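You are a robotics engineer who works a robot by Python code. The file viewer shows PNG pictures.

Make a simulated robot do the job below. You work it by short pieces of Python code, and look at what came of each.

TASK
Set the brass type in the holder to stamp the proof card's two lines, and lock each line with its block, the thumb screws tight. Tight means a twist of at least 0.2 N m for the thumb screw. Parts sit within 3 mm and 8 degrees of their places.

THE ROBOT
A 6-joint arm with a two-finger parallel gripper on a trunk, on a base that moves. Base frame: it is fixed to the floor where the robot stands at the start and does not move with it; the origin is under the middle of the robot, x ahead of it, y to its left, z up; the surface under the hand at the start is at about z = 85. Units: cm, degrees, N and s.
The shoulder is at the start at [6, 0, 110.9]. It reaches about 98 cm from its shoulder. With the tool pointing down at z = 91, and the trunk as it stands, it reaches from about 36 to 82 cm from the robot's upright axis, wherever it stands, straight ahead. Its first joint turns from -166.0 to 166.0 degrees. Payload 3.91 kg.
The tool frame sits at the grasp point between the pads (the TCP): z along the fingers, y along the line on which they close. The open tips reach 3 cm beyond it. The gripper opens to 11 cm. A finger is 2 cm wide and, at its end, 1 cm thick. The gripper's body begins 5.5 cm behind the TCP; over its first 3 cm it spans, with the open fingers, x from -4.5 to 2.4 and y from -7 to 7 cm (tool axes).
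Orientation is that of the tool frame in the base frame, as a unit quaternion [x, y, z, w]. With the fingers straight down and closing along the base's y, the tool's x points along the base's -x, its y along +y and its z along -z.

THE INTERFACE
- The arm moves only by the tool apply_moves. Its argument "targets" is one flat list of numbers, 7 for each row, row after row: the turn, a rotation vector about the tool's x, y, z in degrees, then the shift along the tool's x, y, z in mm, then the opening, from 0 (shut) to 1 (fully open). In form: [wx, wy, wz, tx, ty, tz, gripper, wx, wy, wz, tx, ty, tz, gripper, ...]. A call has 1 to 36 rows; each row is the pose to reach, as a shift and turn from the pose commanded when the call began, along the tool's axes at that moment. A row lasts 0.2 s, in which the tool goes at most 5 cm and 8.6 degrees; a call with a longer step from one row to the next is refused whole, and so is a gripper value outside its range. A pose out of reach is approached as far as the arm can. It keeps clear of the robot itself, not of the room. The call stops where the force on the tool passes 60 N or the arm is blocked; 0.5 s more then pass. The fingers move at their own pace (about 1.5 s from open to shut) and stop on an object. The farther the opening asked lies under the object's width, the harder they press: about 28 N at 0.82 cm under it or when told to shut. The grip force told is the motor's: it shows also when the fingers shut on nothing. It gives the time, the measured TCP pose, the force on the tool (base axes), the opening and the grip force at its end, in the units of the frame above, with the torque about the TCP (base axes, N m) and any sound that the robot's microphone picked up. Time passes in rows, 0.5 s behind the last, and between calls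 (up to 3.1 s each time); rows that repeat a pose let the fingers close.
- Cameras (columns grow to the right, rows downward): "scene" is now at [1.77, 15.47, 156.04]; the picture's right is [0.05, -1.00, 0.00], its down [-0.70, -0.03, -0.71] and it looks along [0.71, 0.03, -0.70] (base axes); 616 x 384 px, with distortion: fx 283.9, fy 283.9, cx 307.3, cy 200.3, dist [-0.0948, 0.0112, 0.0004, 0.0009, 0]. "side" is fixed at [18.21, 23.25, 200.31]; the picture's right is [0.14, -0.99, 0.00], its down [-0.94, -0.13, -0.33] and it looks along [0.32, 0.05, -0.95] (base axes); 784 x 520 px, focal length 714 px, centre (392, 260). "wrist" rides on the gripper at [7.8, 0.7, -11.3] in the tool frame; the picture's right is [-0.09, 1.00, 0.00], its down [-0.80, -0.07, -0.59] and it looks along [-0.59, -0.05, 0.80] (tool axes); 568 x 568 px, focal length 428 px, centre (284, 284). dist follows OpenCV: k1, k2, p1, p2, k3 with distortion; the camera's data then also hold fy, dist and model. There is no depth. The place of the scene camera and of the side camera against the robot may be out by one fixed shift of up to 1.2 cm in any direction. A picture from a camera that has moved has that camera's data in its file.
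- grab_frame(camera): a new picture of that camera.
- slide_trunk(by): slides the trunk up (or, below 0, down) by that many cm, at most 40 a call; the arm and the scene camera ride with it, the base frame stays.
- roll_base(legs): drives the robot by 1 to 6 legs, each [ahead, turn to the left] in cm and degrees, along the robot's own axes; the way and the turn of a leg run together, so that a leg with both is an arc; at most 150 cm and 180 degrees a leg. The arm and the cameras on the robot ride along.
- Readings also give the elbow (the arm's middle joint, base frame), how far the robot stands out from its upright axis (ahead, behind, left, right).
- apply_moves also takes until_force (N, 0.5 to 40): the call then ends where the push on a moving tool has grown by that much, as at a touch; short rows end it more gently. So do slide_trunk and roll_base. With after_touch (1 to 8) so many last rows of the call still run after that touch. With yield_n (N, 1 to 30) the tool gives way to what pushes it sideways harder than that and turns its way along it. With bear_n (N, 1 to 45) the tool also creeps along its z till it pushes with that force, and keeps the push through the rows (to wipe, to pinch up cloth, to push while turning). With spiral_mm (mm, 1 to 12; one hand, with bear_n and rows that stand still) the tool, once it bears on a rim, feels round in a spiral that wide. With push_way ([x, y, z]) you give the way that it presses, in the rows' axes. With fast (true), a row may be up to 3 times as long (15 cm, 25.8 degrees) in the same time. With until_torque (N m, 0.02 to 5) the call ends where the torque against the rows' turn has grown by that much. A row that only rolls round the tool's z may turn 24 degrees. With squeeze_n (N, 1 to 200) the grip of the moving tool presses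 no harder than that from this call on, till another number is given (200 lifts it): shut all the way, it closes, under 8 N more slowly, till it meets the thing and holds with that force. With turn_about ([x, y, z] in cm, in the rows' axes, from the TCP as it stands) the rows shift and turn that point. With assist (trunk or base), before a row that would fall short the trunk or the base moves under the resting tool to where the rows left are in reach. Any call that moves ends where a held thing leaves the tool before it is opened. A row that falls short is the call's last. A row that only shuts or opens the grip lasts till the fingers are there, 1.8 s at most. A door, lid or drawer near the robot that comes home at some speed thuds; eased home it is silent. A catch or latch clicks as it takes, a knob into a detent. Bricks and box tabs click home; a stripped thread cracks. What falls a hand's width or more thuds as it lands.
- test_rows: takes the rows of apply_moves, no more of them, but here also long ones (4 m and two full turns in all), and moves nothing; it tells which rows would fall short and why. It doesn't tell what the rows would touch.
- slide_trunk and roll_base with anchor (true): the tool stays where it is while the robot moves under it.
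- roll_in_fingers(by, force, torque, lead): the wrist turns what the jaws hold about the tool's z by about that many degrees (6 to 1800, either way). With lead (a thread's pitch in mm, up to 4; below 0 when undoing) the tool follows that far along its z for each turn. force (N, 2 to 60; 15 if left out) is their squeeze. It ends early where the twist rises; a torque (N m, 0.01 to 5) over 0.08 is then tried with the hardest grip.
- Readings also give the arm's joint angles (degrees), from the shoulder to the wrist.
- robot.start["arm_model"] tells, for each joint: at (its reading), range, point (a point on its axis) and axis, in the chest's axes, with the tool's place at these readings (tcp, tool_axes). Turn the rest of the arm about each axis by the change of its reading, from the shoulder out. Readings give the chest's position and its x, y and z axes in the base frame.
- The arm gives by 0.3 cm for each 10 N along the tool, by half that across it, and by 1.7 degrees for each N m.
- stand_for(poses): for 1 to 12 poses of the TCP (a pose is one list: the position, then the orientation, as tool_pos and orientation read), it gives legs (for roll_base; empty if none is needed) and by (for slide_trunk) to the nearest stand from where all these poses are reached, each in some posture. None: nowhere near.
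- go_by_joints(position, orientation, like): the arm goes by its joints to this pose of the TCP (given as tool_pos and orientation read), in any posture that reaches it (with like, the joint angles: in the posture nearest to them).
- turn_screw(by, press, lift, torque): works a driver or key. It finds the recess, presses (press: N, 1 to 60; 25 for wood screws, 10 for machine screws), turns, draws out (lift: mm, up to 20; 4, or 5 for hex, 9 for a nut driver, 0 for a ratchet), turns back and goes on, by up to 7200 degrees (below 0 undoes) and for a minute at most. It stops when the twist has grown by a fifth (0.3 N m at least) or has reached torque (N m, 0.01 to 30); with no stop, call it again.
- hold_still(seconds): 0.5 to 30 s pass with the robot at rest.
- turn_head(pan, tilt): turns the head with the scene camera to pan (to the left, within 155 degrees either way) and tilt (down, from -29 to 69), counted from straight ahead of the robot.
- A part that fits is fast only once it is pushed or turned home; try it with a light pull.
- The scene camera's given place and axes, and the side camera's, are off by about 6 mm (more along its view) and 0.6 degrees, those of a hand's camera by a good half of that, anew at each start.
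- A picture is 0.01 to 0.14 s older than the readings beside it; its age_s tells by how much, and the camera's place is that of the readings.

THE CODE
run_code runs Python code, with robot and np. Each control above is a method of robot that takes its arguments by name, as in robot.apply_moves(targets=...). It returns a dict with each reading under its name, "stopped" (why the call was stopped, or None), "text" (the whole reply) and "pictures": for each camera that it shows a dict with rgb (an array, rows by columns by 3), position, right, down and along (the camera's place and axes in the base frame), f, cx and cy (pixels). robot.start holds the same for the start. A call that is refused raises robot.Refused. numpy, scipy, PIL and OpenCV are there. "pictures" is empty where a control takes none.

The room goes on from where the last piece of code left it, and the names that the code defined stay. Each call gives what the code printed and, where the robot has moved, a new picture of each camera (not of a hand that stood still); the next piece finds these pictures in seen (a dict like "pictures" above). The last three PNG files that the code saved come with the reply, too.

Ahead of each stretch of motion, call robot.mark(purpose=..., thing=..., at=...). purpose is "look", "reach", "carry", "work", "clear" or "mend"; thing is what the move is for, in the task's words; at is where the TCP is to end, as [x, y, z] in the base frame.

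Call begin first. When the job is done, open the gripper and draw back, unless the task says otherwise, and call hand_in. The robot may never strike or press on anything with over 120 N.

Request:
begin()

```text
The code runs in /workdir/runs/start0.
time: 0.0
tool_pos: [47.51, -14.23, 119.08]
orientation: [0.0, 1.0, 0.0, 0.0]
force: [0.7, 1.0, 0.5]
ft_torque: [-0.01, 0.03, 0.0]
opening: 11.01
grip_force: 0.0
joint angles: [19.1, 6.5, 0.0, 105.9, 0.0, 67.6, -19.1]
elbow: [13.75, -2.65, 149.97]
trunk travel left (down, up): [-53.4, 7.6]
robot x, y, heading: [-0.32, -0.0, 0.2]
stands out: [52.5, 26.0, 26.3, 26.3]
chest position: [0.0, 0.03, 110.83]
chest axes: [[1.0, 0.0, -0.0001], [0.0, 1.0, 0.0], [0.0001, 0.0, 1.0]]
head pan, tilt: [2.8, 44.8]
at 0 s; pictures: scene, wrist, side
```

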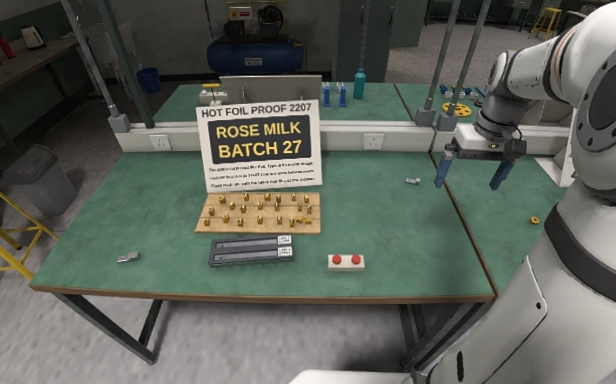

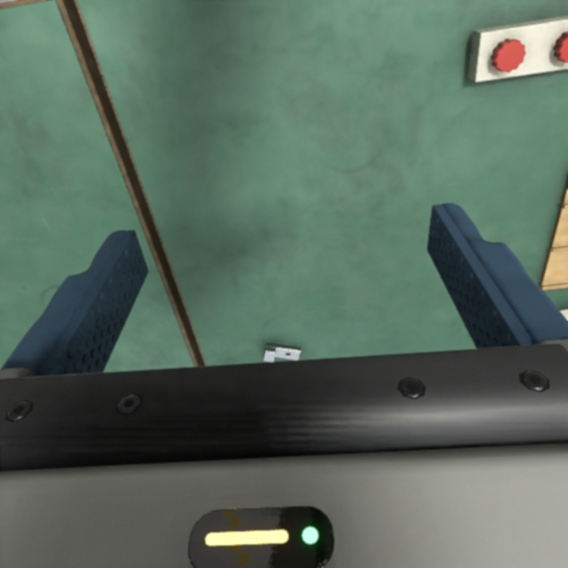

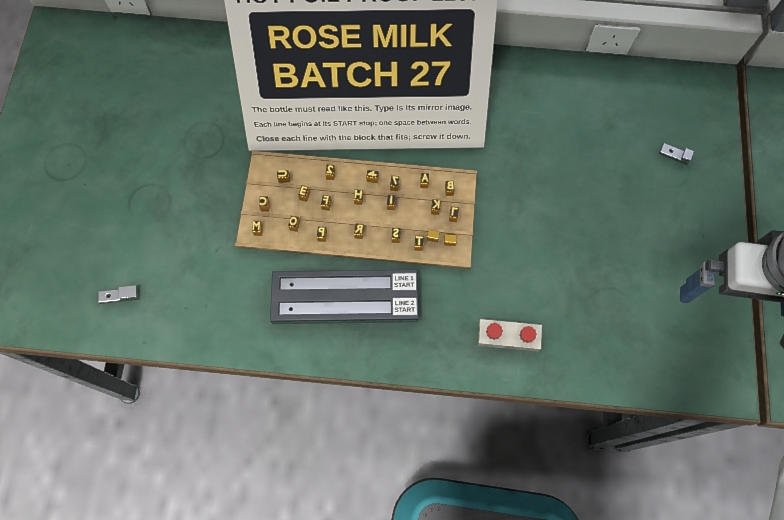

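```python
import numpy as np, cv2
from PIL import Image
print(robot.start.keys())
for k,v in robot.start.items():
    if k not in('pictures','text'): print(k,v)
P=robot.start['pictures']
for k,p in P.items():
    print(k,{a:b for a,b in p.items() if a!='rgb'})
def crop(p,x0,y0,x1,y1,s,name):
    im=Image.fromarray(p['rgb']).crop((x0,y0,x1,y1)).resize((int((x1-x0)*s),int((y1-y0)*s)),Image.LANCZOS); im.save(name)
crop(P['side'],225,140,490,335,5,'a.png')
crop(P['scene'],185,95,375,280,6,'b.png')
```

```text
dict_keys(['stopped', 'text', 'time', 'tool_pos', 'orientation', 'force', 'ft_torque', 'opening', 'grip_force', 'joint angles', 'elbow', 'trunk travel left (down, up)', 'robot x, y, heading', 'stands out', 'chest position', 'chest axes', 'head pan, tilt', 'pictures', 'arm_model'])
stopped None
time 0.0
tool_pos [47.51, -14.23, 119.08]
orientation [0.0, 1.0, 0.0, 0.0]
force [0.7, 1.0, 0.5]
ft_torque [-0.01, 0.03, 0.0]
opening 11.01
grip_force 0.0
joint angles [19.1, 6.5, 0.0, 105.9, 0.0, 67.6, -19.1]
elbow [13.75, -2.65, 149.97]
trunk travel left (down, up) [-53.4, 7.6]
robot x, y, heading [-0.32, -0.0, 0.2]
stands out [52.5, 26.0, 26.3, 26.3]
chest position [0.0, 0.03, 110.83]
chest axes [[1.0, 0.0, -0.0001], [0.0, 1.0, 0.0], [0.0001, 0.0, 1.0]]
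head pan, tilt [2.8, 44.8]
arm_model {'at': [19.08, 6.47, 0.0, 105.95, 0.0, 67.58, -19.08], 'range': [[-164.0, 164.0], [-84.0, 118.0], [0.0, 0.0], [2.0, 147.0], [-164.0, 164.0], [-115.0, 115.0], [-172.0, 172.0]], 'point': [[5.99, 0.0, -15.98], [5.99, 0.0, 0.02], [7.27, -0.44, 11.94], [13.8, -2.7, 39.34], [25.5, -6.75, 38.32], [47.49, -14.36, 28.72], [47.49, -14.36, 21.72]], 'axis': [[0.0001, 0.0, -1.0], [0.3269, 0.9451, 0.0], [0.0, 0.0, 0.0], [0.3269, 0.9451, 0.0], [0.8737, -0.3022, -0.3813], [0.3269, 0.9451, 0.0], [0.0, 0.0, -1.0]], 'slides': [False, False, False, False, False, False, False], 'tcp': [47.49, -14.36, 8.22], 'tool_axes': [[-1.0, 0.0, 0.0], [0.0, 1.0, 0.0], [0.0, 0.0, -1.0]]}
scene {'position': array([  1.77,  15.47, 156.04]), 'right': array([ 0.0493, -0.9988,  0.    ]), 'down': array([-0.7037, -0.0347, -0.7096]), 'along': array([ 0.7088,  0.0349, -0.7046]), 'f': 283.9, 'cx': 307.3, 'cy': 200.3, 'fy': 283.9, 'dist': array([-0.0948,  0.0112,  0.0004,  0.0009,  0.    ]), 'model': 'radial', 'age_s': 0.049}
wrist {'position': array([ 39.63, -13.69, 130.42]), 'right': array([0.0882, 0.9961, 0.0013]), 'down': array([ 0.8005, -0.0716,  0.5951]), 'along': array([ 0.5929, -0.0515, -0.8037]), 'f': 427.5, 'cx': 284.0, 'cy': 284.0, 'age_s': 0.026}
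side {'position': array([ 18.21,  23.25, 200.31]), 'right': array([ 0.1426, -0.9898,  0.    ]), 'down': array([-0.9359, -0.1348, -0.3253]), 'along': array([ 0.322 ,  0.0464, -0.9456]), 'f': 714.3, 'cx': 392.0, 'cy': 260.0, 'age_s': 0.021}
at 0 s; pictures: a.png, b.png
```

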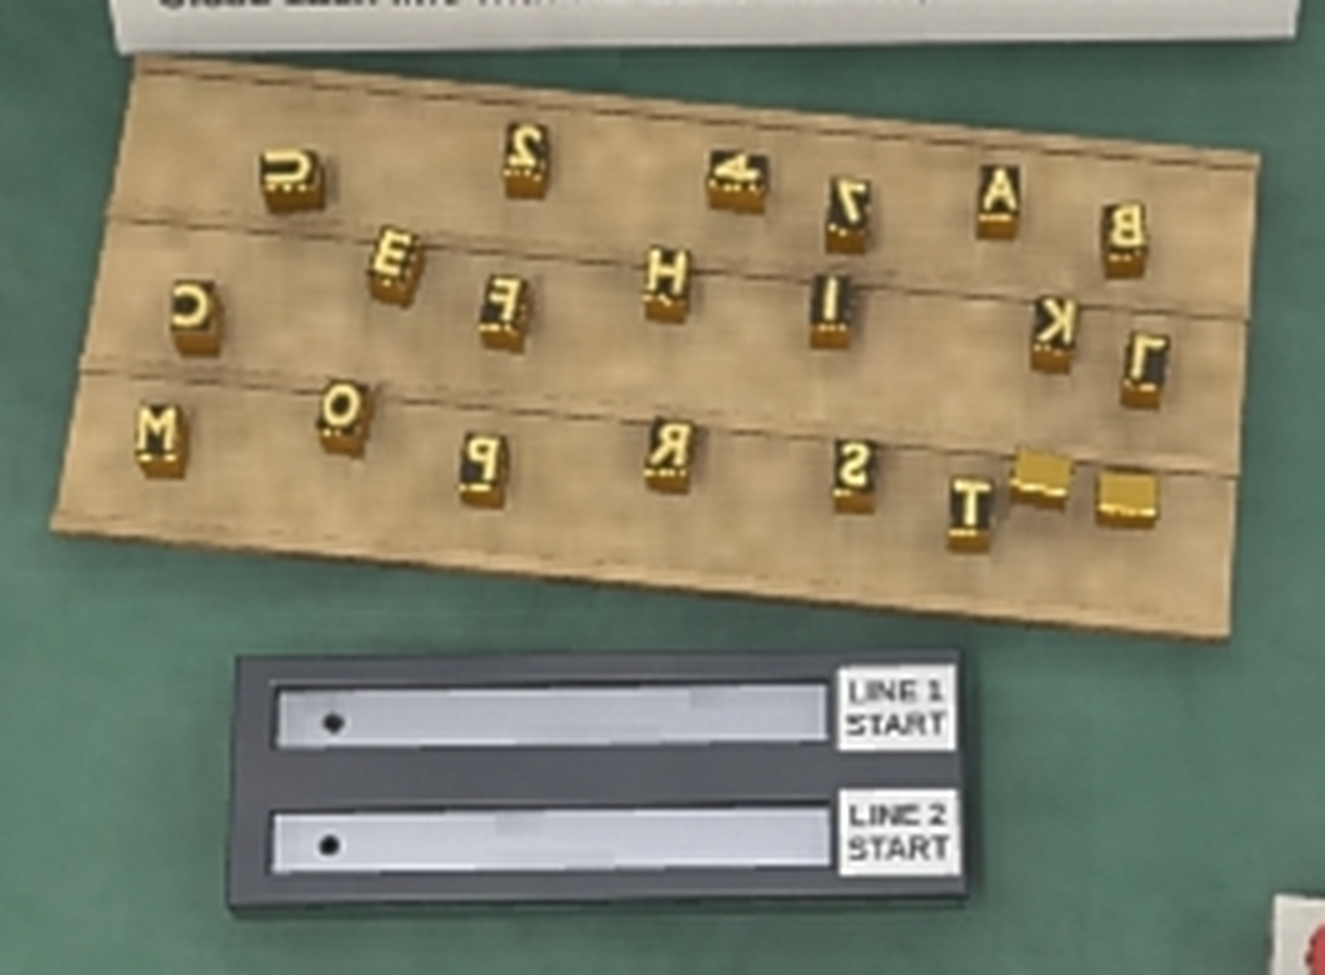

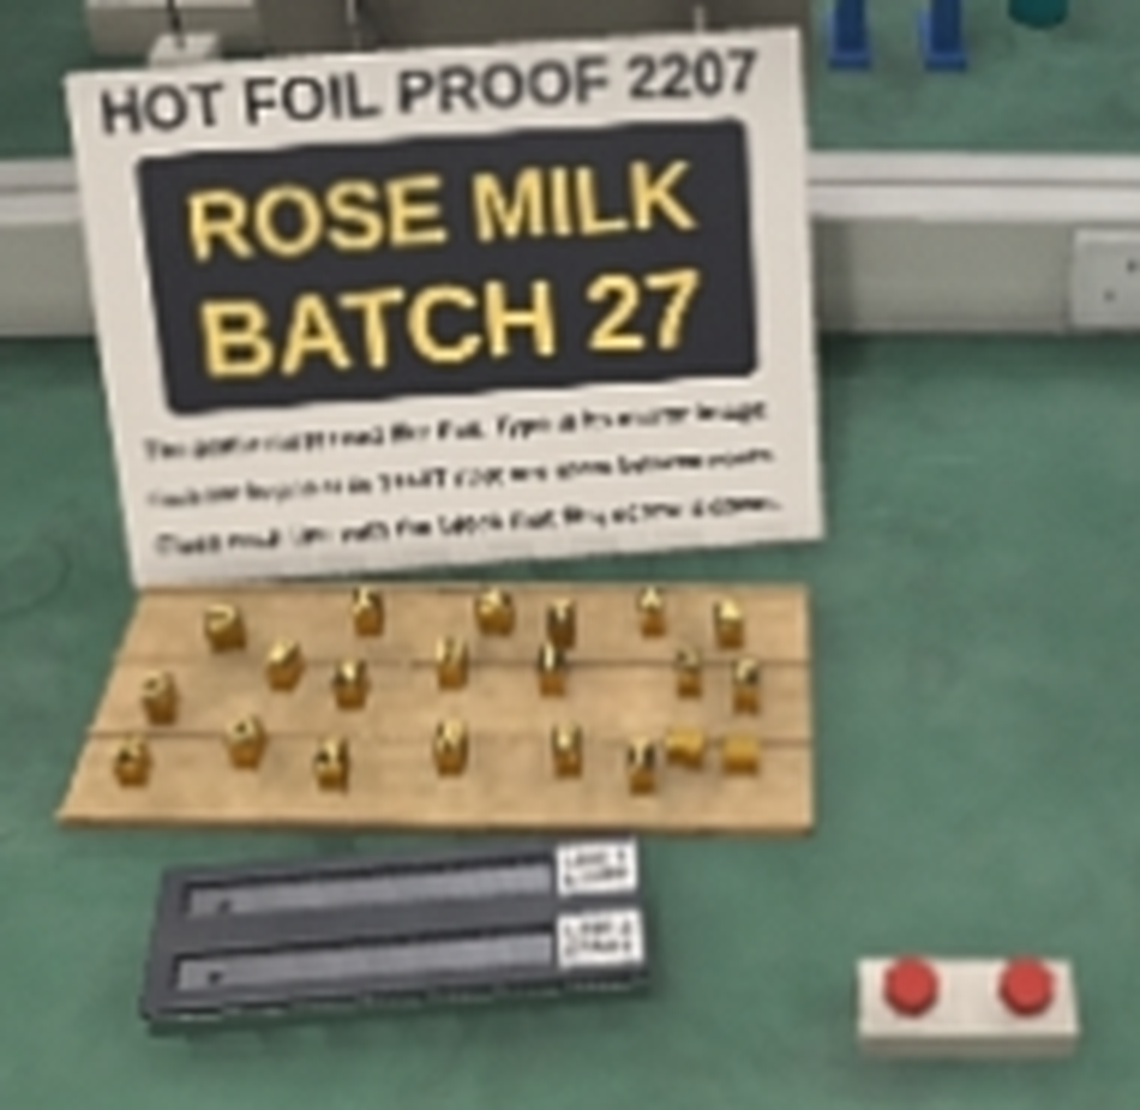

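```python
from scipy.spatial.transform import Rotation as Rot
def grab(cam,n=1):
    ps=[]
    for i in range(n):
        r=robot.grab_frame(camera=cam); ps.append(r['pictures'][cam])
    p=dict(ps[-1]); p['f32']=np.mean([q['rgb'].astype(np.float32) for q in ps],0); p['rgb']=np.clip(p['f32']+.5,0,255).astype(np.uint8)
    return p
def ray(p,u,v):
    if 'dist' in p:
        K=np.array([[p['f'],0,p['cx']],[0,p.get('fy',p['f']),p['cy']],[0,0,1]])
        x,y=cv2.undistortPoints(np.array([[[u,v]]],float),K,np.array(p['dist']))[0,0]
    else: x,y=(u-p['cx'])/p['f'],(v-p['cy'])/p['f']
    d=np.array(p['along'])+x*np.array(p['right'])+y*np.array(p['down']); return d/np.linalg.norm(d)
def onz(p,u,v,z):
    d=ray(p,u,v); o=np.array(p['position']); return o+d*(z-o[2])/d[2]
def proj(p,X):
    X=np.atleast_2d(X)-np.array(p['position']); z=X@p['along']; x=X@p['right']/z; y=X@p['down']/z
    if 'dist' in p:
        k1,k2,p1,p2,k3=p['dist']; r2=x*x+y*y; g=1+k1*r2+k2*r2**2+k3*r2**3
        x,y=x*g+2*p1*x*y+p2*(r2+2*x*x), y*g+p1*(r2+2*y*y)+2*p2*x*y
    return np.stack([p['cx']+p['f']*x,p['cy']+p.get('fy',p['f'])*y],1)
S0=grab('side',12); C0=grab('scene',12); W0=grab('wrist',4)
r=robot.grab_frame(camera='side'); print(r['text'])
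crop(S0,225,140,490,335,5,'a.png')
im=Image.new('RGB',(1500,1000))
for i,(x,y) in enumerate([(118,294),(676,153)]):
    im.paste(Image.fromarray(S0['rgb']).crop((x-30,y-20,x+30,y+20)).resize((750,500),Image.LANCZOS),(750*i,0))
for i,(x,y) in enumerate([(128,257),(412,181)]):
    im.paste(Image.fromarray(C0['rgb']).crop((x-21,y-14,x+21,y+14)).resize((750,500),Image.LANCZOS),(750*i,500))
im.save('b.png')
crop(S0,225,0,505,160,4,'c.png')
```

```text
taken
at 0 s; pictures: a.png, b.png, c.png
```

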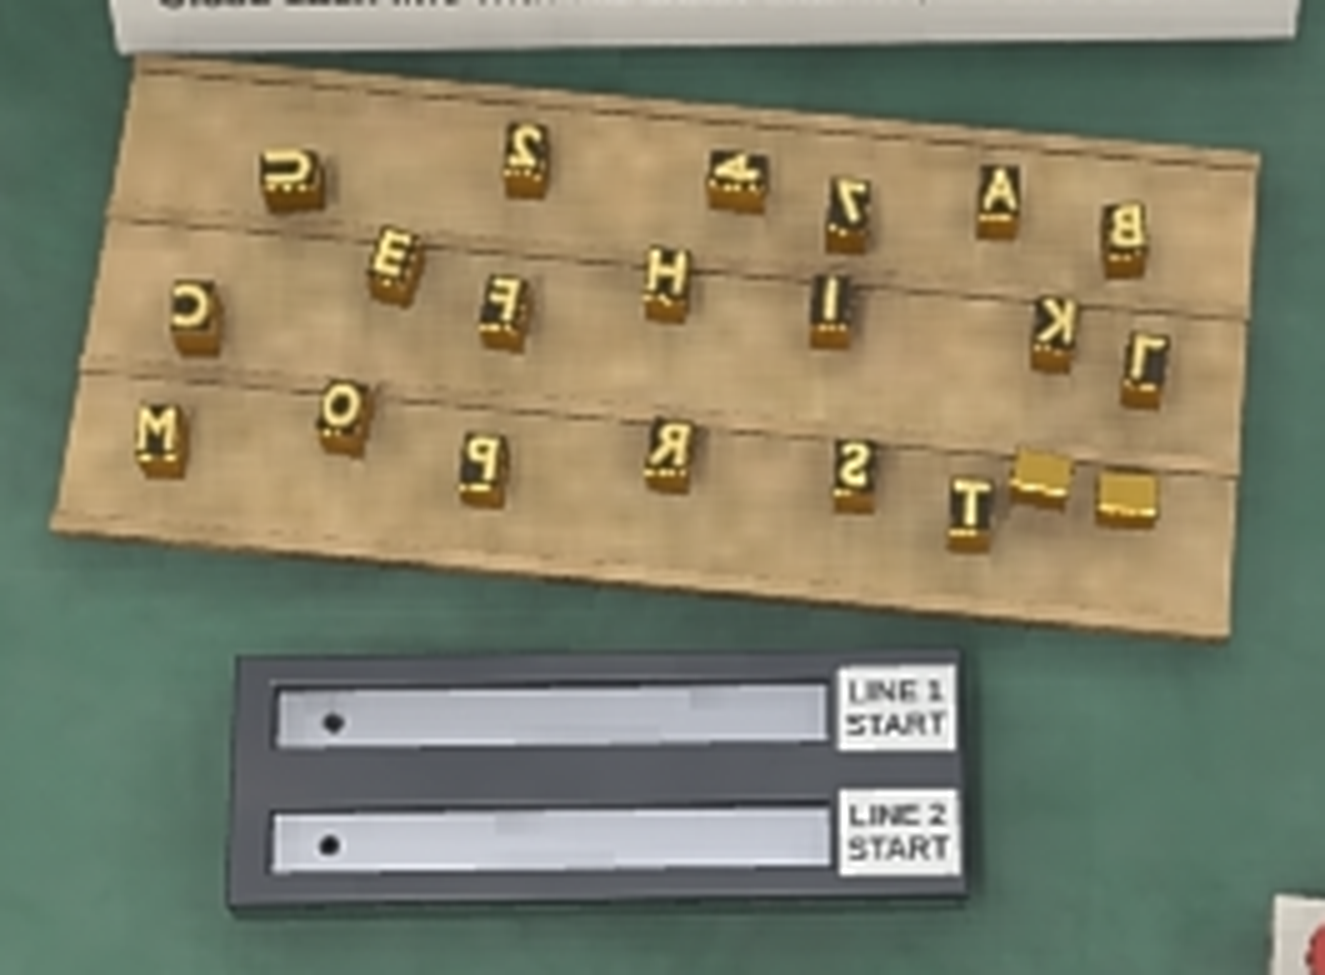

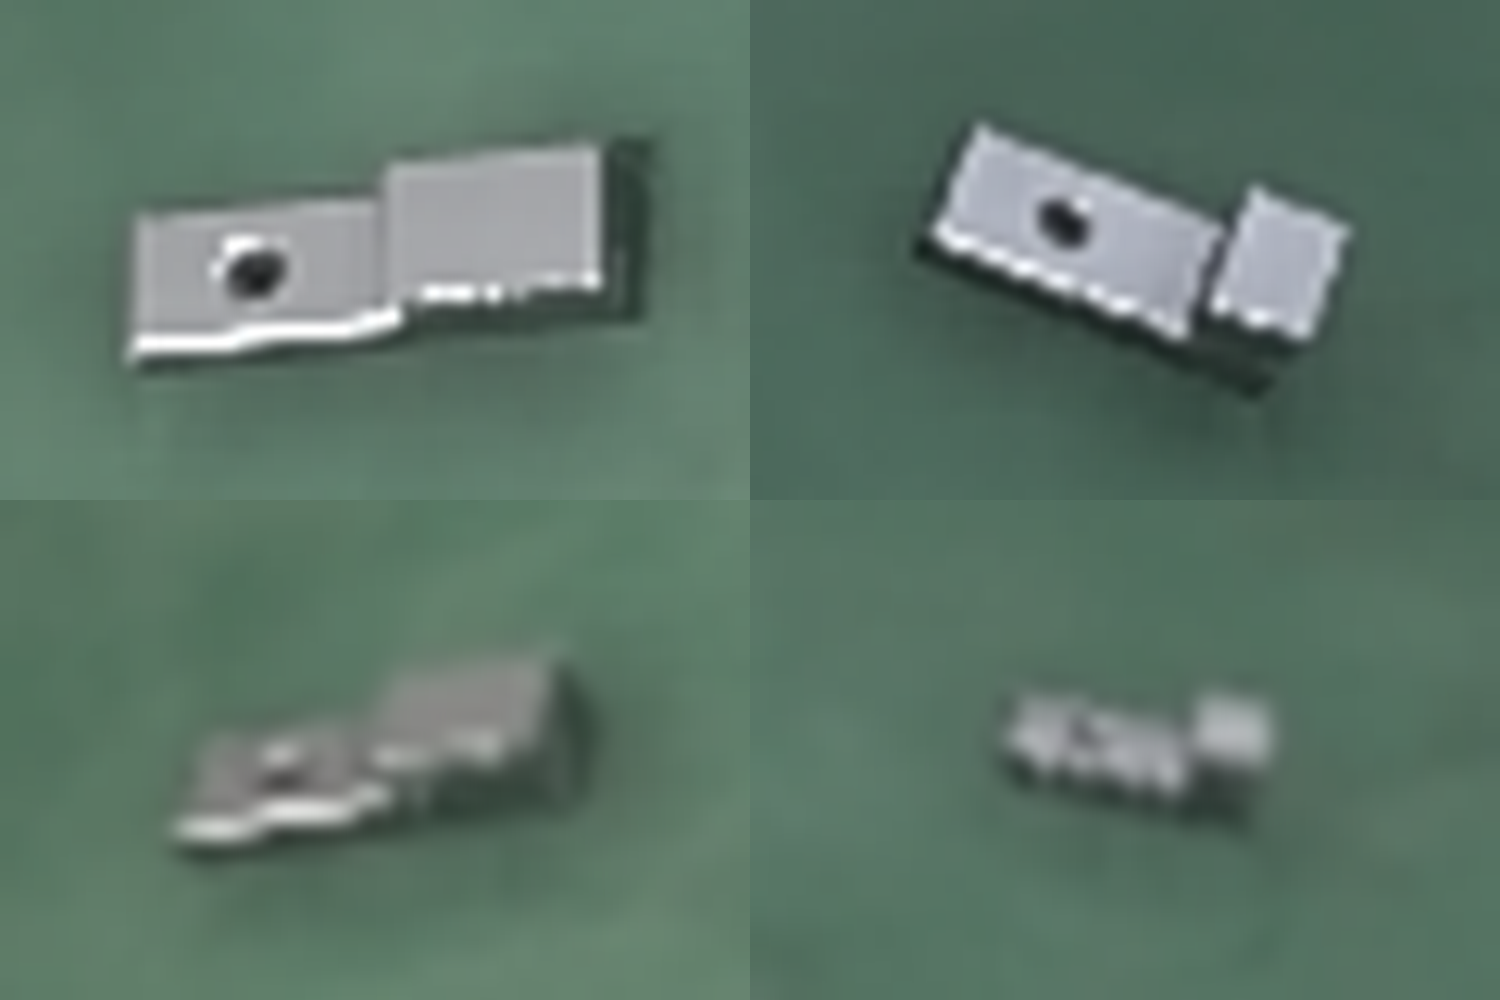

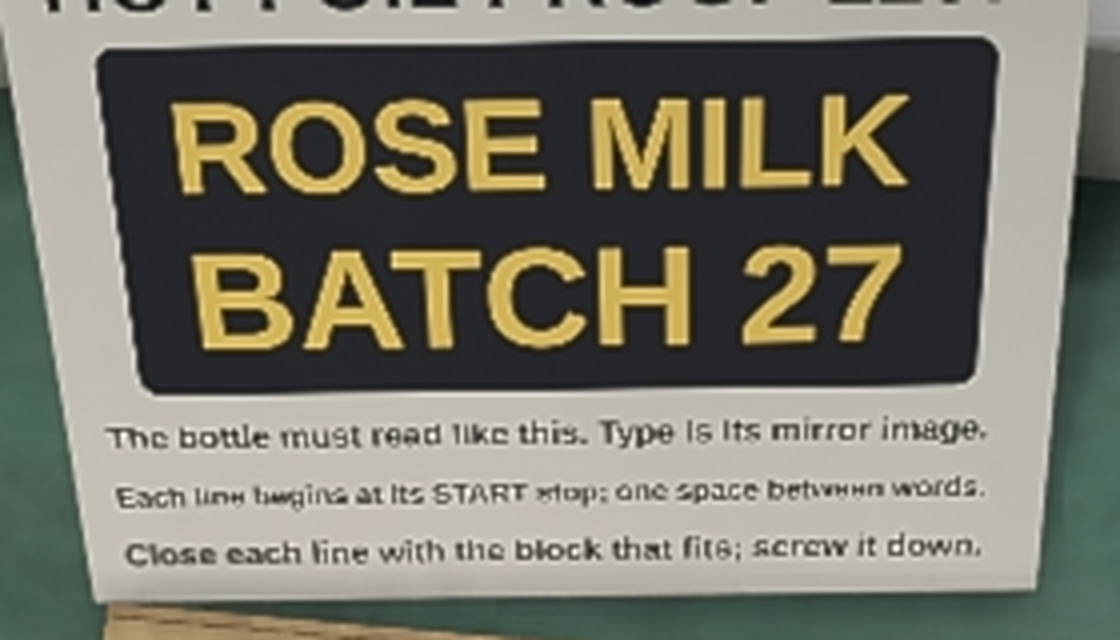

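```python
def tri(obs):
    A=np.zeros((3,3)); b=np.zeros(3)
    for p,u,v in obs:
        d=ray(p,u,v); M=np.eye(3)-np.outer(d,d); A+=M; b+=M@np.array(p['position'])
    X=np.linalg.solve(A,b)
    return X,[np.round(proj(p,X)[0]-[u,v],1) for p,u,v in obs]
sa=lambda x,y:(225+x/5-.5,140+y/5-.5)
sb=lambda x,y:(185+x/6-.5,95+y/6-.5)
np.set_printoptions(precision=2,suppress=True,linewidth=150)
for n,a,b in [('hole1',(333,722),(224,906)),('hole2',(329,845),(215,977)),('trayFL',(52,525),(58,820)),('trayFR',(1228,634),(812,826)),('trayBR',(1260,155),(807,587)),('lab1',(897,706),(596,868)),('lab2',(899,831),(600,936))]:
    print(n,*tri([(S0,*sa(*a)),(C0,*sb(*b))]))
print('screwL',*tri([(S0,494,330.5),(C0,*sb(910,982)),(W0,508,55)]))
print('screwR',*tri([(S0,528,334),(C0,*sb(1026,982))]))
print('blkR',*tri([(S0,646+(1065-750)/12.5-.5,133+222/12.5-.5),(W0,288,354)]))
L={'U':(287,168),'2':(526,148),'4':(738,168),'7':(850,200),'A':(999,190),'B':(1125,226),'C':(193,305),'E':(396,252),'F':(504,298),'H':(667,272),'I':(831,298),'K':(1055,320),'L':(1146,357),'M':(157,428),'O':(342,404),'P':(483,457),'R':(671,444),'S':(855,464),'T':(971,502),'s1':(1043,469),'s2':(1128,490)}
for k,v in L.items():
    X=onz(S0,*sa(*v),88); print(k,X,np.hypot(X[0]-6,X[1]).round(1))
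for n,a in [('s1L',(277,688)),('s1R',(829,683)),('s1Lb',(277,748)),('s1Rb',(829,740)),('s2L',(273,813)),('s2R',(830,808)),('s2Lb',(273,873)),('s2Rb',(830,866))]:
    print(n,onz(S0,*sa(*a),86))
print(onz(S0,108,296,85.8),onz(S0,128,292,87),onz(S0,671,151,85.8),onz(S0,688,154,87))
print(onz(S0,0,351,85),onz(S0,760,422,85), onz(S0,249,150,85),onz(S0,484,147,85))
```

```text
hole1 [50.6  44.25 86.78] [array([ 3.6, -1.1]), array([-2. ,  0.6])]
hole2 [46.45 43.63 86.69] [array([ 3.5, -1.2]), array([-2. ,  0.7])]
trayFL [56.59 55.38 85.4 ] [array([ 3.6, -1.3]), array([-2. ,  0.6])]
trayFR [57.95 14.98 86.14] [array([ 4.1, -0. ]), array([-2.2,  0.2])]
trayBR [75.59 15.71 86.71] [array([ 4.5, -0. ]), array([-2.2,  0.2])]
lab1 [53.43 25.71 87.67] [array([ 3.8, -0.5]), array([-2.1,  0.4])]
lab2 [49.14 25.04 87.94] [array([ 3.9, -0.5]), array([-2.1,  0.4])]
screwL [49.15  9.18 82.67] [array([ 6.7, -4.1]), array([-0.2,  5. ]), array([11. ,  5.1])]
screwR [46.88  4.87 89.02] [array([4.1, 0.5]), array([-2.3,  0.1])]
blkR [ 84.04 -17.02  87.18] [array([-0.2,  0.1]), array([-0.2,  0.2])]
U [69.51 49.95 88.  ] 80.8
2 [71.45 41.87 88.  ] 77.7
4 [71.75 34.45 88.  ] 74.2
7 [71.09 30.43 88.  ] 71.9
A [72.2  25.38 88.  ] 70.9
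B [71.47 20.9  88.  ] 68.7
C [63.97 52.14 88.  ] 78.0
E [66.91 45.62 88.  ] 76.1
F [65.74 41.64 88.  ] 72.8
H [67.5  36.27 88.  ] 71.4
I [67.34 30.55 88.  ] 68.5
K [67.62 22.86 88.  ] 65.7
L [66.7  19.62 88.  ] 63.8
M [59.35 52.43 88.  ] 74.8
O [61.1 46.4 88. ] 72.0
P [59.89 41.34 88.  ] 67.9
R [61.25 35.13 88.  ] 65.5
S [61.42 28.88 88.  ] 62.5
T [60.63 24.83 88.  ] 60.0
s1 [62.15 22.59 88.  ] 60.5
s2 [61.81 19.66 88.  ] 59.2
s1L [51.45 47.05 86.  ]
s1R [54.26 28.73 86.  ]
s1Lb [49.38 46.65 86.  ]
s1Rb [52.29 28.45 86.  ]
s2L [47.16 46.34 86.  ]
s2R [49.96 28.08 86.  ]
s2Lb [45.14 45.95 86.  ]
s2Rb [48.   27.79 86.  ]
[44.18 74.81 85.8 ] [45.04 71.18 87.  ] [ 84.74 -17.6   85.8 ] [ 83.87 -20.16  87.  ]
[32.76 90.12 85.  ] [ 38.93 -32.64  85.  ] [74.55 57.41 85.  ] [81.2  15.54 85.  ]
at 0 s; pictures: none, as the robot has not moved
```

```python
def Rdown(a):
    # tool pointing down; a = heading (deg) of tool +x (camera side) in base
    a=np.radians(a); x=np.array([np.cos(a),np.sin(a),0]); z=np.array([0,0,-1.]); return np.stack([x,np.cross(z,x),z],1)
Q=lambda R:Rot.from_matrix(R).as_quat().tolist()
poses=[[44.8,71.5,90]+Q(Rdown(-76)),[83.9,-20,90]+Q(Rdown(-108)),[64,52,90]+Q(Rdown(-85)),[71.5,42,90]+Q(Rdown(-85)),[47,4,92]+Q(Rdown(-120)),[48,10,92]+Q(Rdown(-120)),[49,28,90]+Q(Rdown(-81))]
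print(robot.stand_for(poses=poses))
# card plane from the scene picture
from scipy.optimize import least_squares
BL=onz(C0,*sb(135,585),85); BR=onz(C0,*sb(823,540),85); print(BL,BR)
e=(BR-BL)/np.linalg.norm(BR-BL); n=np.cross([0,0,1],e)
def f(x):
    up=np.cos(x[0])*np.array([0,0,1])+np.sin(x[0])*n
    return np.r_[proj(C0,BL+up*x[1])[0]-sb(67,75),proj(C0,BR+up*x[1])[0]-sb(800,28)]
s=least_squares(f,[.3,30]); print(n,np.degrees(s.x[0]),s.x[1],s.fun)
print('legs',onz(S0,130,398,0),onz(S0,595,445,0),onz(C0,150,362,0),onz(C0,412,370,0))
print('base front',onz(S0,480,480,30),onz(S0,400,510,30),onz(S0,570,515,30))
crop(S0,330,380,784,520,3,'a.png')
```

```text
{'stopped': None, 'text': 'legs: [[0.0, 33.7], [27.04, 0.0], [0.0, -33.7]]\nby: -20.0', 'legs': [[0.0, 33.7], [27.04, 0.0], [0.0, -33.7]], 'by': -20.0, 'pictures': {}}
[75.77 56.36 85.  ] [81.93 14.   85.  ]
[ 0.99  0.14 -0.  ] 29.540593570505244 30.608383761479708 [ 0.3  -0.58  0.81  0.52]
legs [35.87 99.41  0.  ] [ 41.58 -29.23   0.  ] [36.4  98.61  0.  ] [ 40.68 -35.14   0.  ]
base front [26.57  4.19 30.  ] [17.57 21.34 30.  ] [ 21.97 -16.59  30.  ]
at 0 s; pictures: scene, wrist, side, a.png
```

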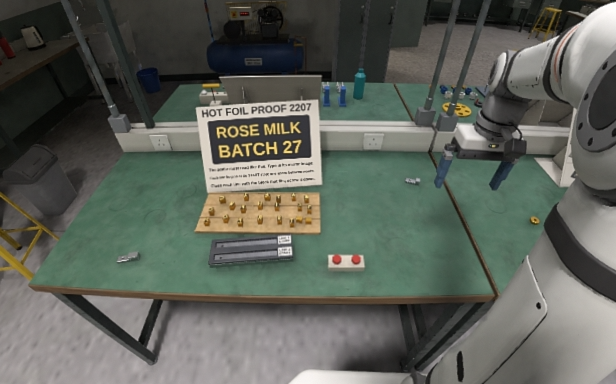

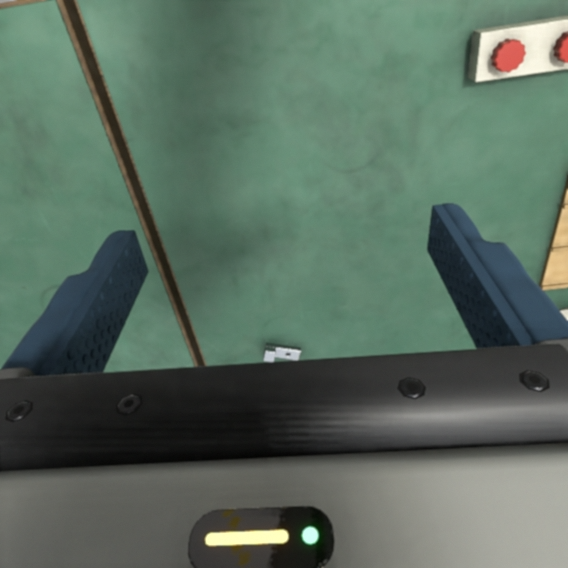

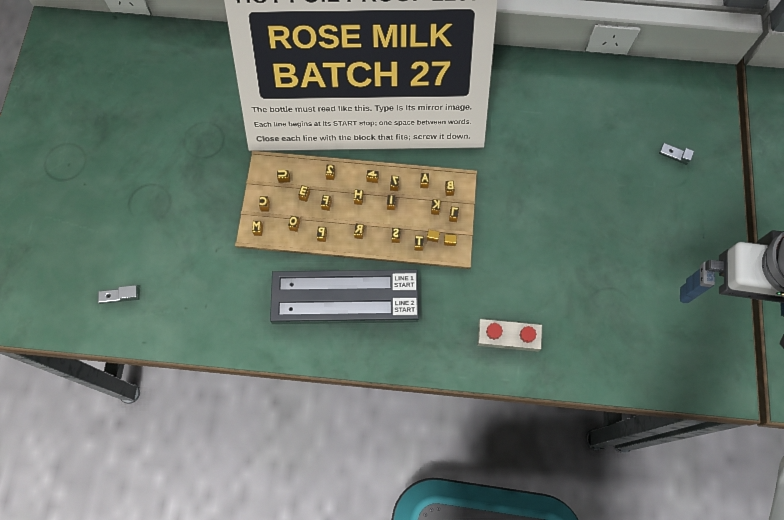

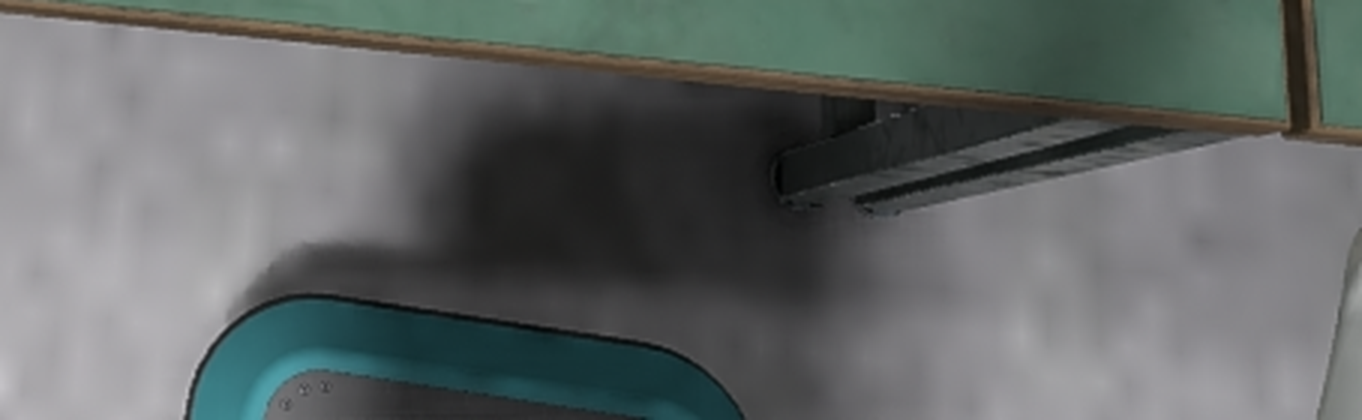

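```python
LOG=[]  # (picture, tool_pos, R)
def state(r):
    global cur
    cur=r
    return np.array(r['tool_pos']),Rot.from_quat(r['orientation']).as_matrix()
W0['tp'],W0['tR']=state(robot.start); LOG.append(W0)
robot.mark(purpose='reach',thing='type R',at=[56.4,18.6,119.1])
r=robot.roll_base(legs=[[10,35]]); print(r['text']); state(r)
```

```text
time: 2.4
tool_pos: [57.31, 17.08, 119.07]
orientation: [-0.3, 0.954, 0.001, -0.001]
force: [-0.2, 0.3, 0.3]
ft_torque: [-0.02, 0.01, 0.03]
opening: 11.01
grip_force: 0.1
joint angles: [19.1, 6.4, 0.0, 106.0, 0.0, 67.6, -19.1]
elbow: [22.94, 7.42, 150.27]
trunk travel left (down, up): [-53.4, 7.6]
robot x, y, heading: [10.34, 1.97, 34.9]
stands out: [52.6, 26.0, 26.3, 26.3]
chest position: [10.2, 1.66, 110.78]
chest axes: [[0.82, 0.5723, -0.0006], [-0.5723, 0.82, -0.0005], [0.0002, 0.0007, 1.0]]
head pan, tilt: [2.8, 44.8]
at 2 s; pictures: scene, wrist, side
```

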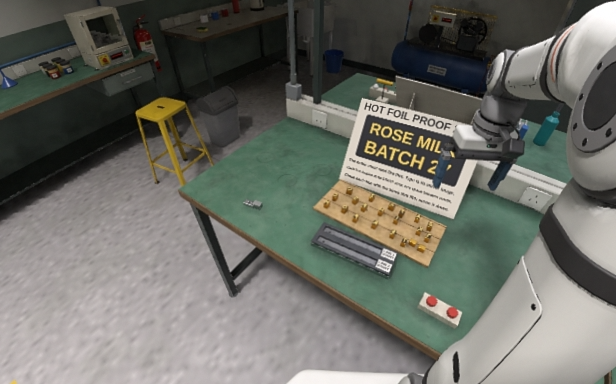

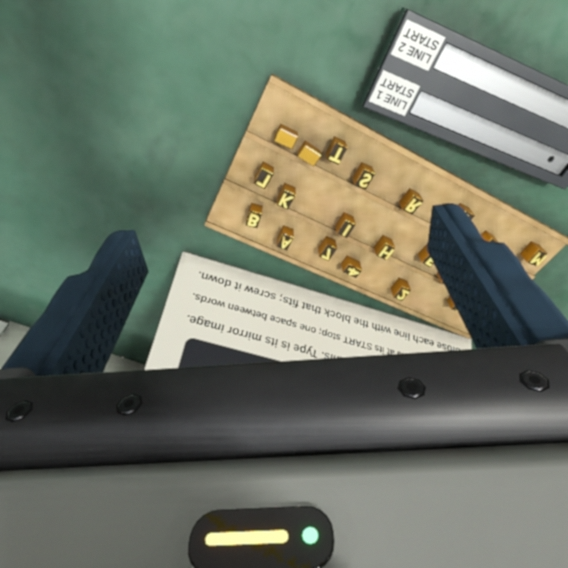

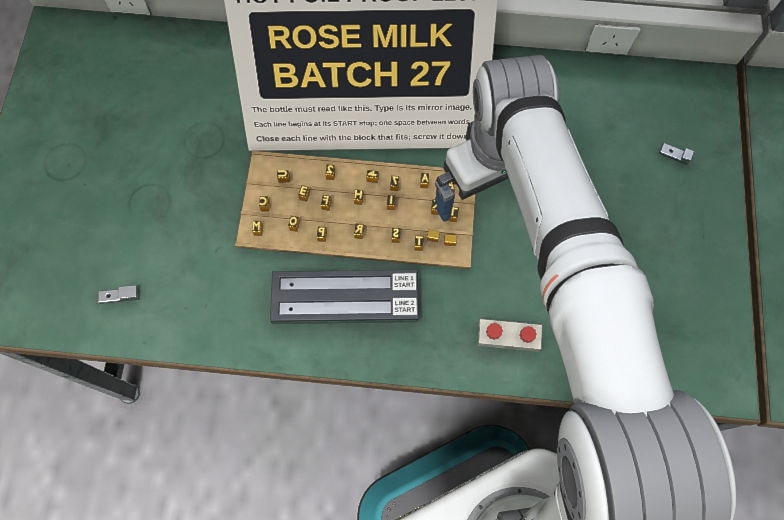

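```python
def snap(n=3):
    p=grab('wrist',n); p['tp'],p['tR']=state(cur); p['open']=cur['opening']; LOG.append(p); return p
W1=snap()
from scipy.interpolate import PchipInterpolator
def heading(R): return np.degrees(np.arctan2(R[1,0],R[0,0]))
def rows_for(seq):
    p0,R0=state(cur); out=[]
    for p,R,g in seq:
        out+=list(np.degrees(Rot.from_matrix(R0.T@R).as_rotvec()))+list(R0.T@(np.array(p)-p0)*10)+[float(np.clip(g/11,0,1))]
    return [float(x) for x in out]
def path(wps,head,g,vmax=4.0,wmax=8.0,hold=0,turn=(0,1),gspan=(0,0.01),g0=None,nmin=2,rad=2.0):
    """smooth path from the present pose through corner points wps; the heading turns to head (unwrapped) over the part turn of the way"""
    p0,R0=state(cur); h0=heading(R0); h0=h0+360*round((HEAD-h0)/360)
    pts=[p0]+[np.array(w,float) for w in wps]; dense=[pts[0]]
    for i in range(1,len(pts)-1):
        a,b,c=pts[i-1:i+2]; ra=min(rad,np.linalg.norm(b-a)*.5); rc=min(rad,np.linalg.norm(c-b)*.5)
        A=b+(a-b)/np.linalg.norm(a-b)*ra; C=b+(c-b)/np.linalg.norm(c-b)*rc
        dense+=[(1-t)**2*A+2*t*(1-t)*b+t*t*C for t in np.linspace(0,1,9)]
    dense.append(pts[-1]); dense=np.array(dense)
    s=np.r_[0,np.cumsum(np.linalg.norm(np.diff(dense,axis=0),axis=1))]+np.arange(len(dense))*1e-9; Ltot=s[-1]
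    tilt=Rot.from_matrix(R0@Rdown(h0).T).as_rotvec()
    for n in range(nmin,60):
        t=np.arange(n+1)/n; u=0.45*t+0.55*(3*t*t-2*t**3)
        P=np.stack([np.interp(u*Ltot,s,dense[:,k]) for k in range(3)],1)
        H=h0+(head-h0)*np.clip((u-turn[0])/(turn[1]-turn[0]),0,1)
        if np.linalg.norm(np.diff(P,axis=0),axis=1).max()<=vmax and np.abs(np.diff(H)).max()<=wmax: break
    G=np.full(n+1,g,float) if g0 is None else np.where(u<gspan[0],g0,g)
    seq=[(P[i],Rot.from_rotvec(tilt*(1-u[i])).as_matrix()@Rdown(H[i]),G[i]) for i in range(1,n+1)]
    return seq+[seq[-1]]*hold
def brief(r):
    p,R=state(r); print('t',r['time'],'p',p,'head %.2f'%heading(R),'z',R[:2,2]*57.3,'F',r['force'],'T',r['ft_torque'],'open',r['opening'],'gf',r['grip_force'],'stop',r['stopped'])
    for l in r['text'].split('\n'):
        if not l.split(':')[0] in('time','tool_pos','orientation','force','ft_torque','opening','grip_force','joint angles','elbow','trunk travel left (down, up)','robot x, y, heading','stands out','chest position','chest axes','head pan, tilt'): print('   ',l)
def run(seq,head=None,**kw):
    global HEAD
    r=robot.apply_moves(targets=rows_for(seq),**kw); brief(r)
    if head is not None: HEAD=head
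    return r
def go(wps,head,g,mv={},**kw): return run(path(wps,head,g,**kw),head,**mv)
HEAD=-145.1
robot.mark(purpose='reach',thing='type R',at=[58,31,103])
r=go([[58,31,103]],-86,11,hold=1)
W2=snap()
Image.fromarray(W2['rgb']).resize((1420,1420),Image.LANCZOS).save('a.png')
```

```text
t 4.9 p [ 58.08  30.9  102.78] head -86.27 z [ 0.08 -0.08] F [-0.3, -0.5, -0.3] T [0.01, 0.01, 0.02] open 11.01 gf 0.1 stop None
    joints allow a turn about the tool's z of: [230.0, -110.0]
at 5 s; pictures: scene, wrist, side, a.png
```

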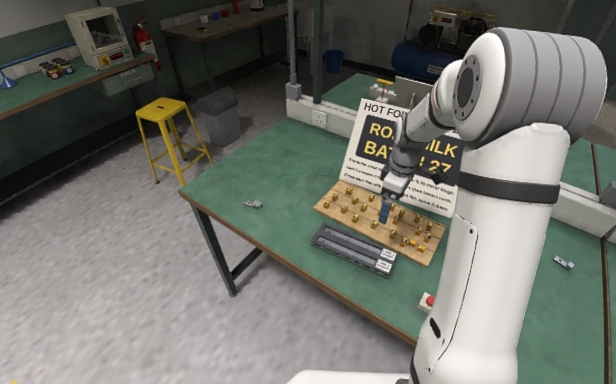

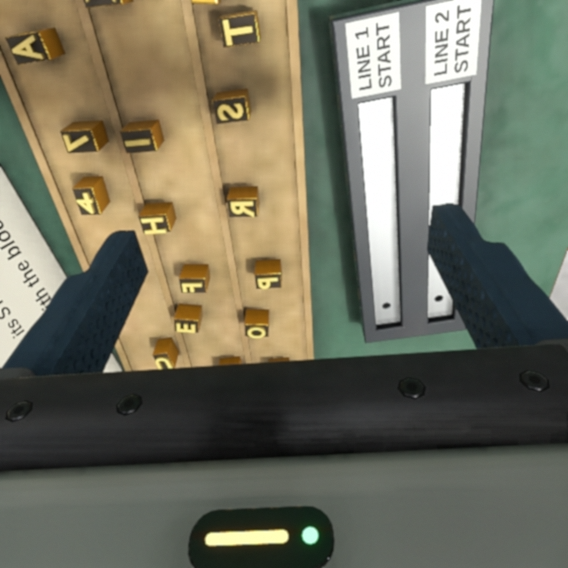

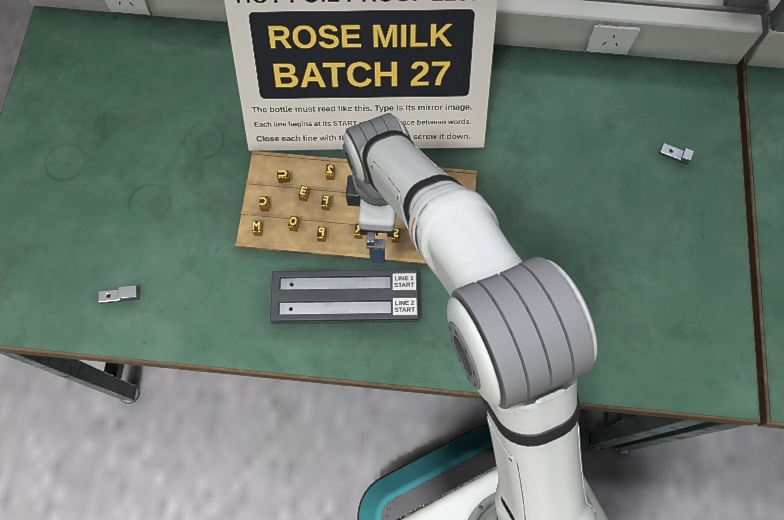

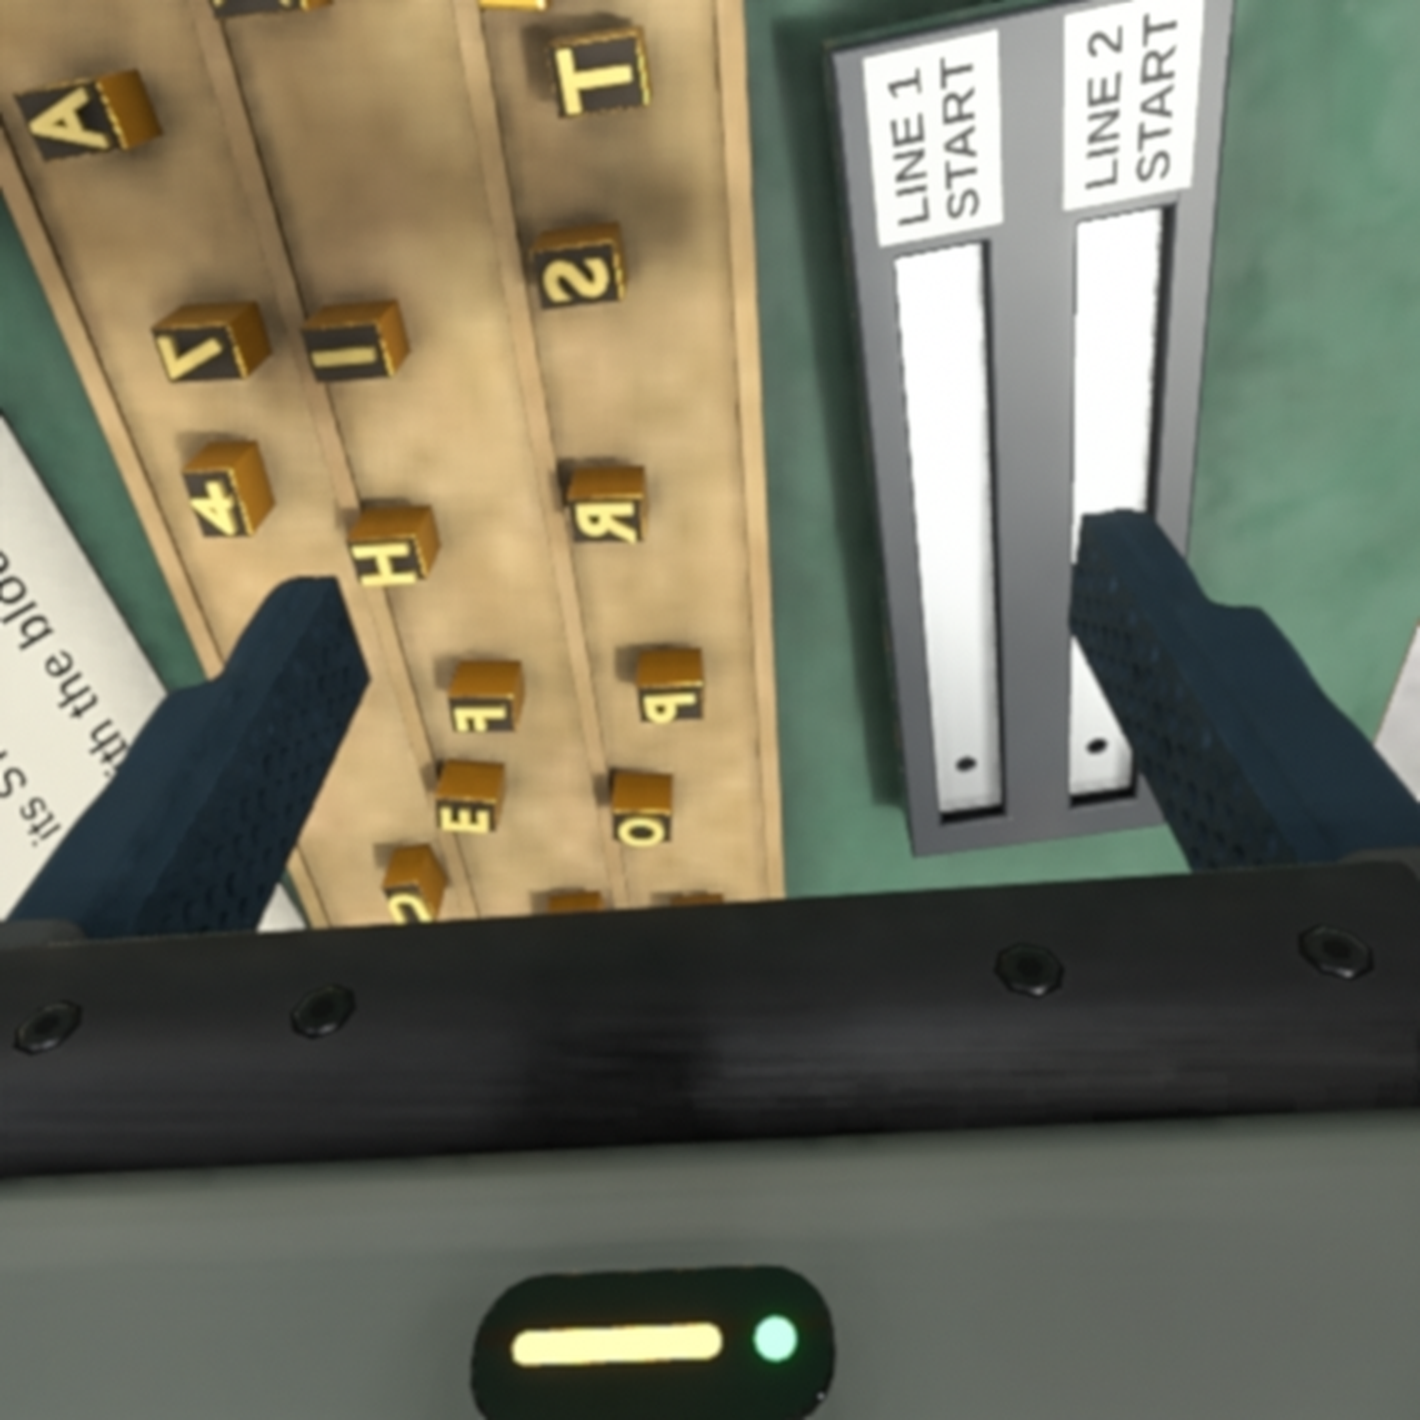

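```python
crop(W1,195,0,568,320,4,'a.png')
crop(W2,320,0,520,350,4,'b.png')
for p in LOG:
    R=p['tR']; print(R.T@(p['position']-p['tp']), np.round(R.T@p['along'],4).tolist(), np.round(R.T@p['right'],4).tolist())
s2=lambda x,y:(x/2.5-.5,y/2.5-.5)
print(tri([(W1,550.5,159),(W2,*s2(966,764))]))
print(tri([(W1,412,202),(W2,*s2(605,521))]))
print(tri([(W1,366,178),(W2,*s2(577,279))]))
print(tri([(W1,337,152),(W2,*s2(595,81))]))
```

```text
[  7.88   0.54 -11.34] [-0.5929, -0.0515, 0.8037] [-0.0882, 0.9961, -0.0013]
[  7.99   0.63 -11.25] [-0.5926, -0.0553, 0.8036] [-0.088, 0.9961, 0.0036]
[  7.98   0.67 -11.26] [-0.5907, -0.0506, 0.8053] [-0.0859, 0.9963, -0.0004]
(array([50.5 , 43.86, 88.37]), [array([0.4, 0.5]), array([ 0.2, -0.7])])
(array([61.07, 35.23, 88.22]), [array([2.5, 1.2]), array([-1.1, -4.5])])
(array([61.41, 29.43, 87.52]), [array([ 2. , -0.4]), array([-2.6, -2.6])])
(array([60.76, 25.46, 86.71]), [array([ 2.3, -0.9]), array([-3.7, -3.1])])
at 5 s; pictures: a.png, b.png
```

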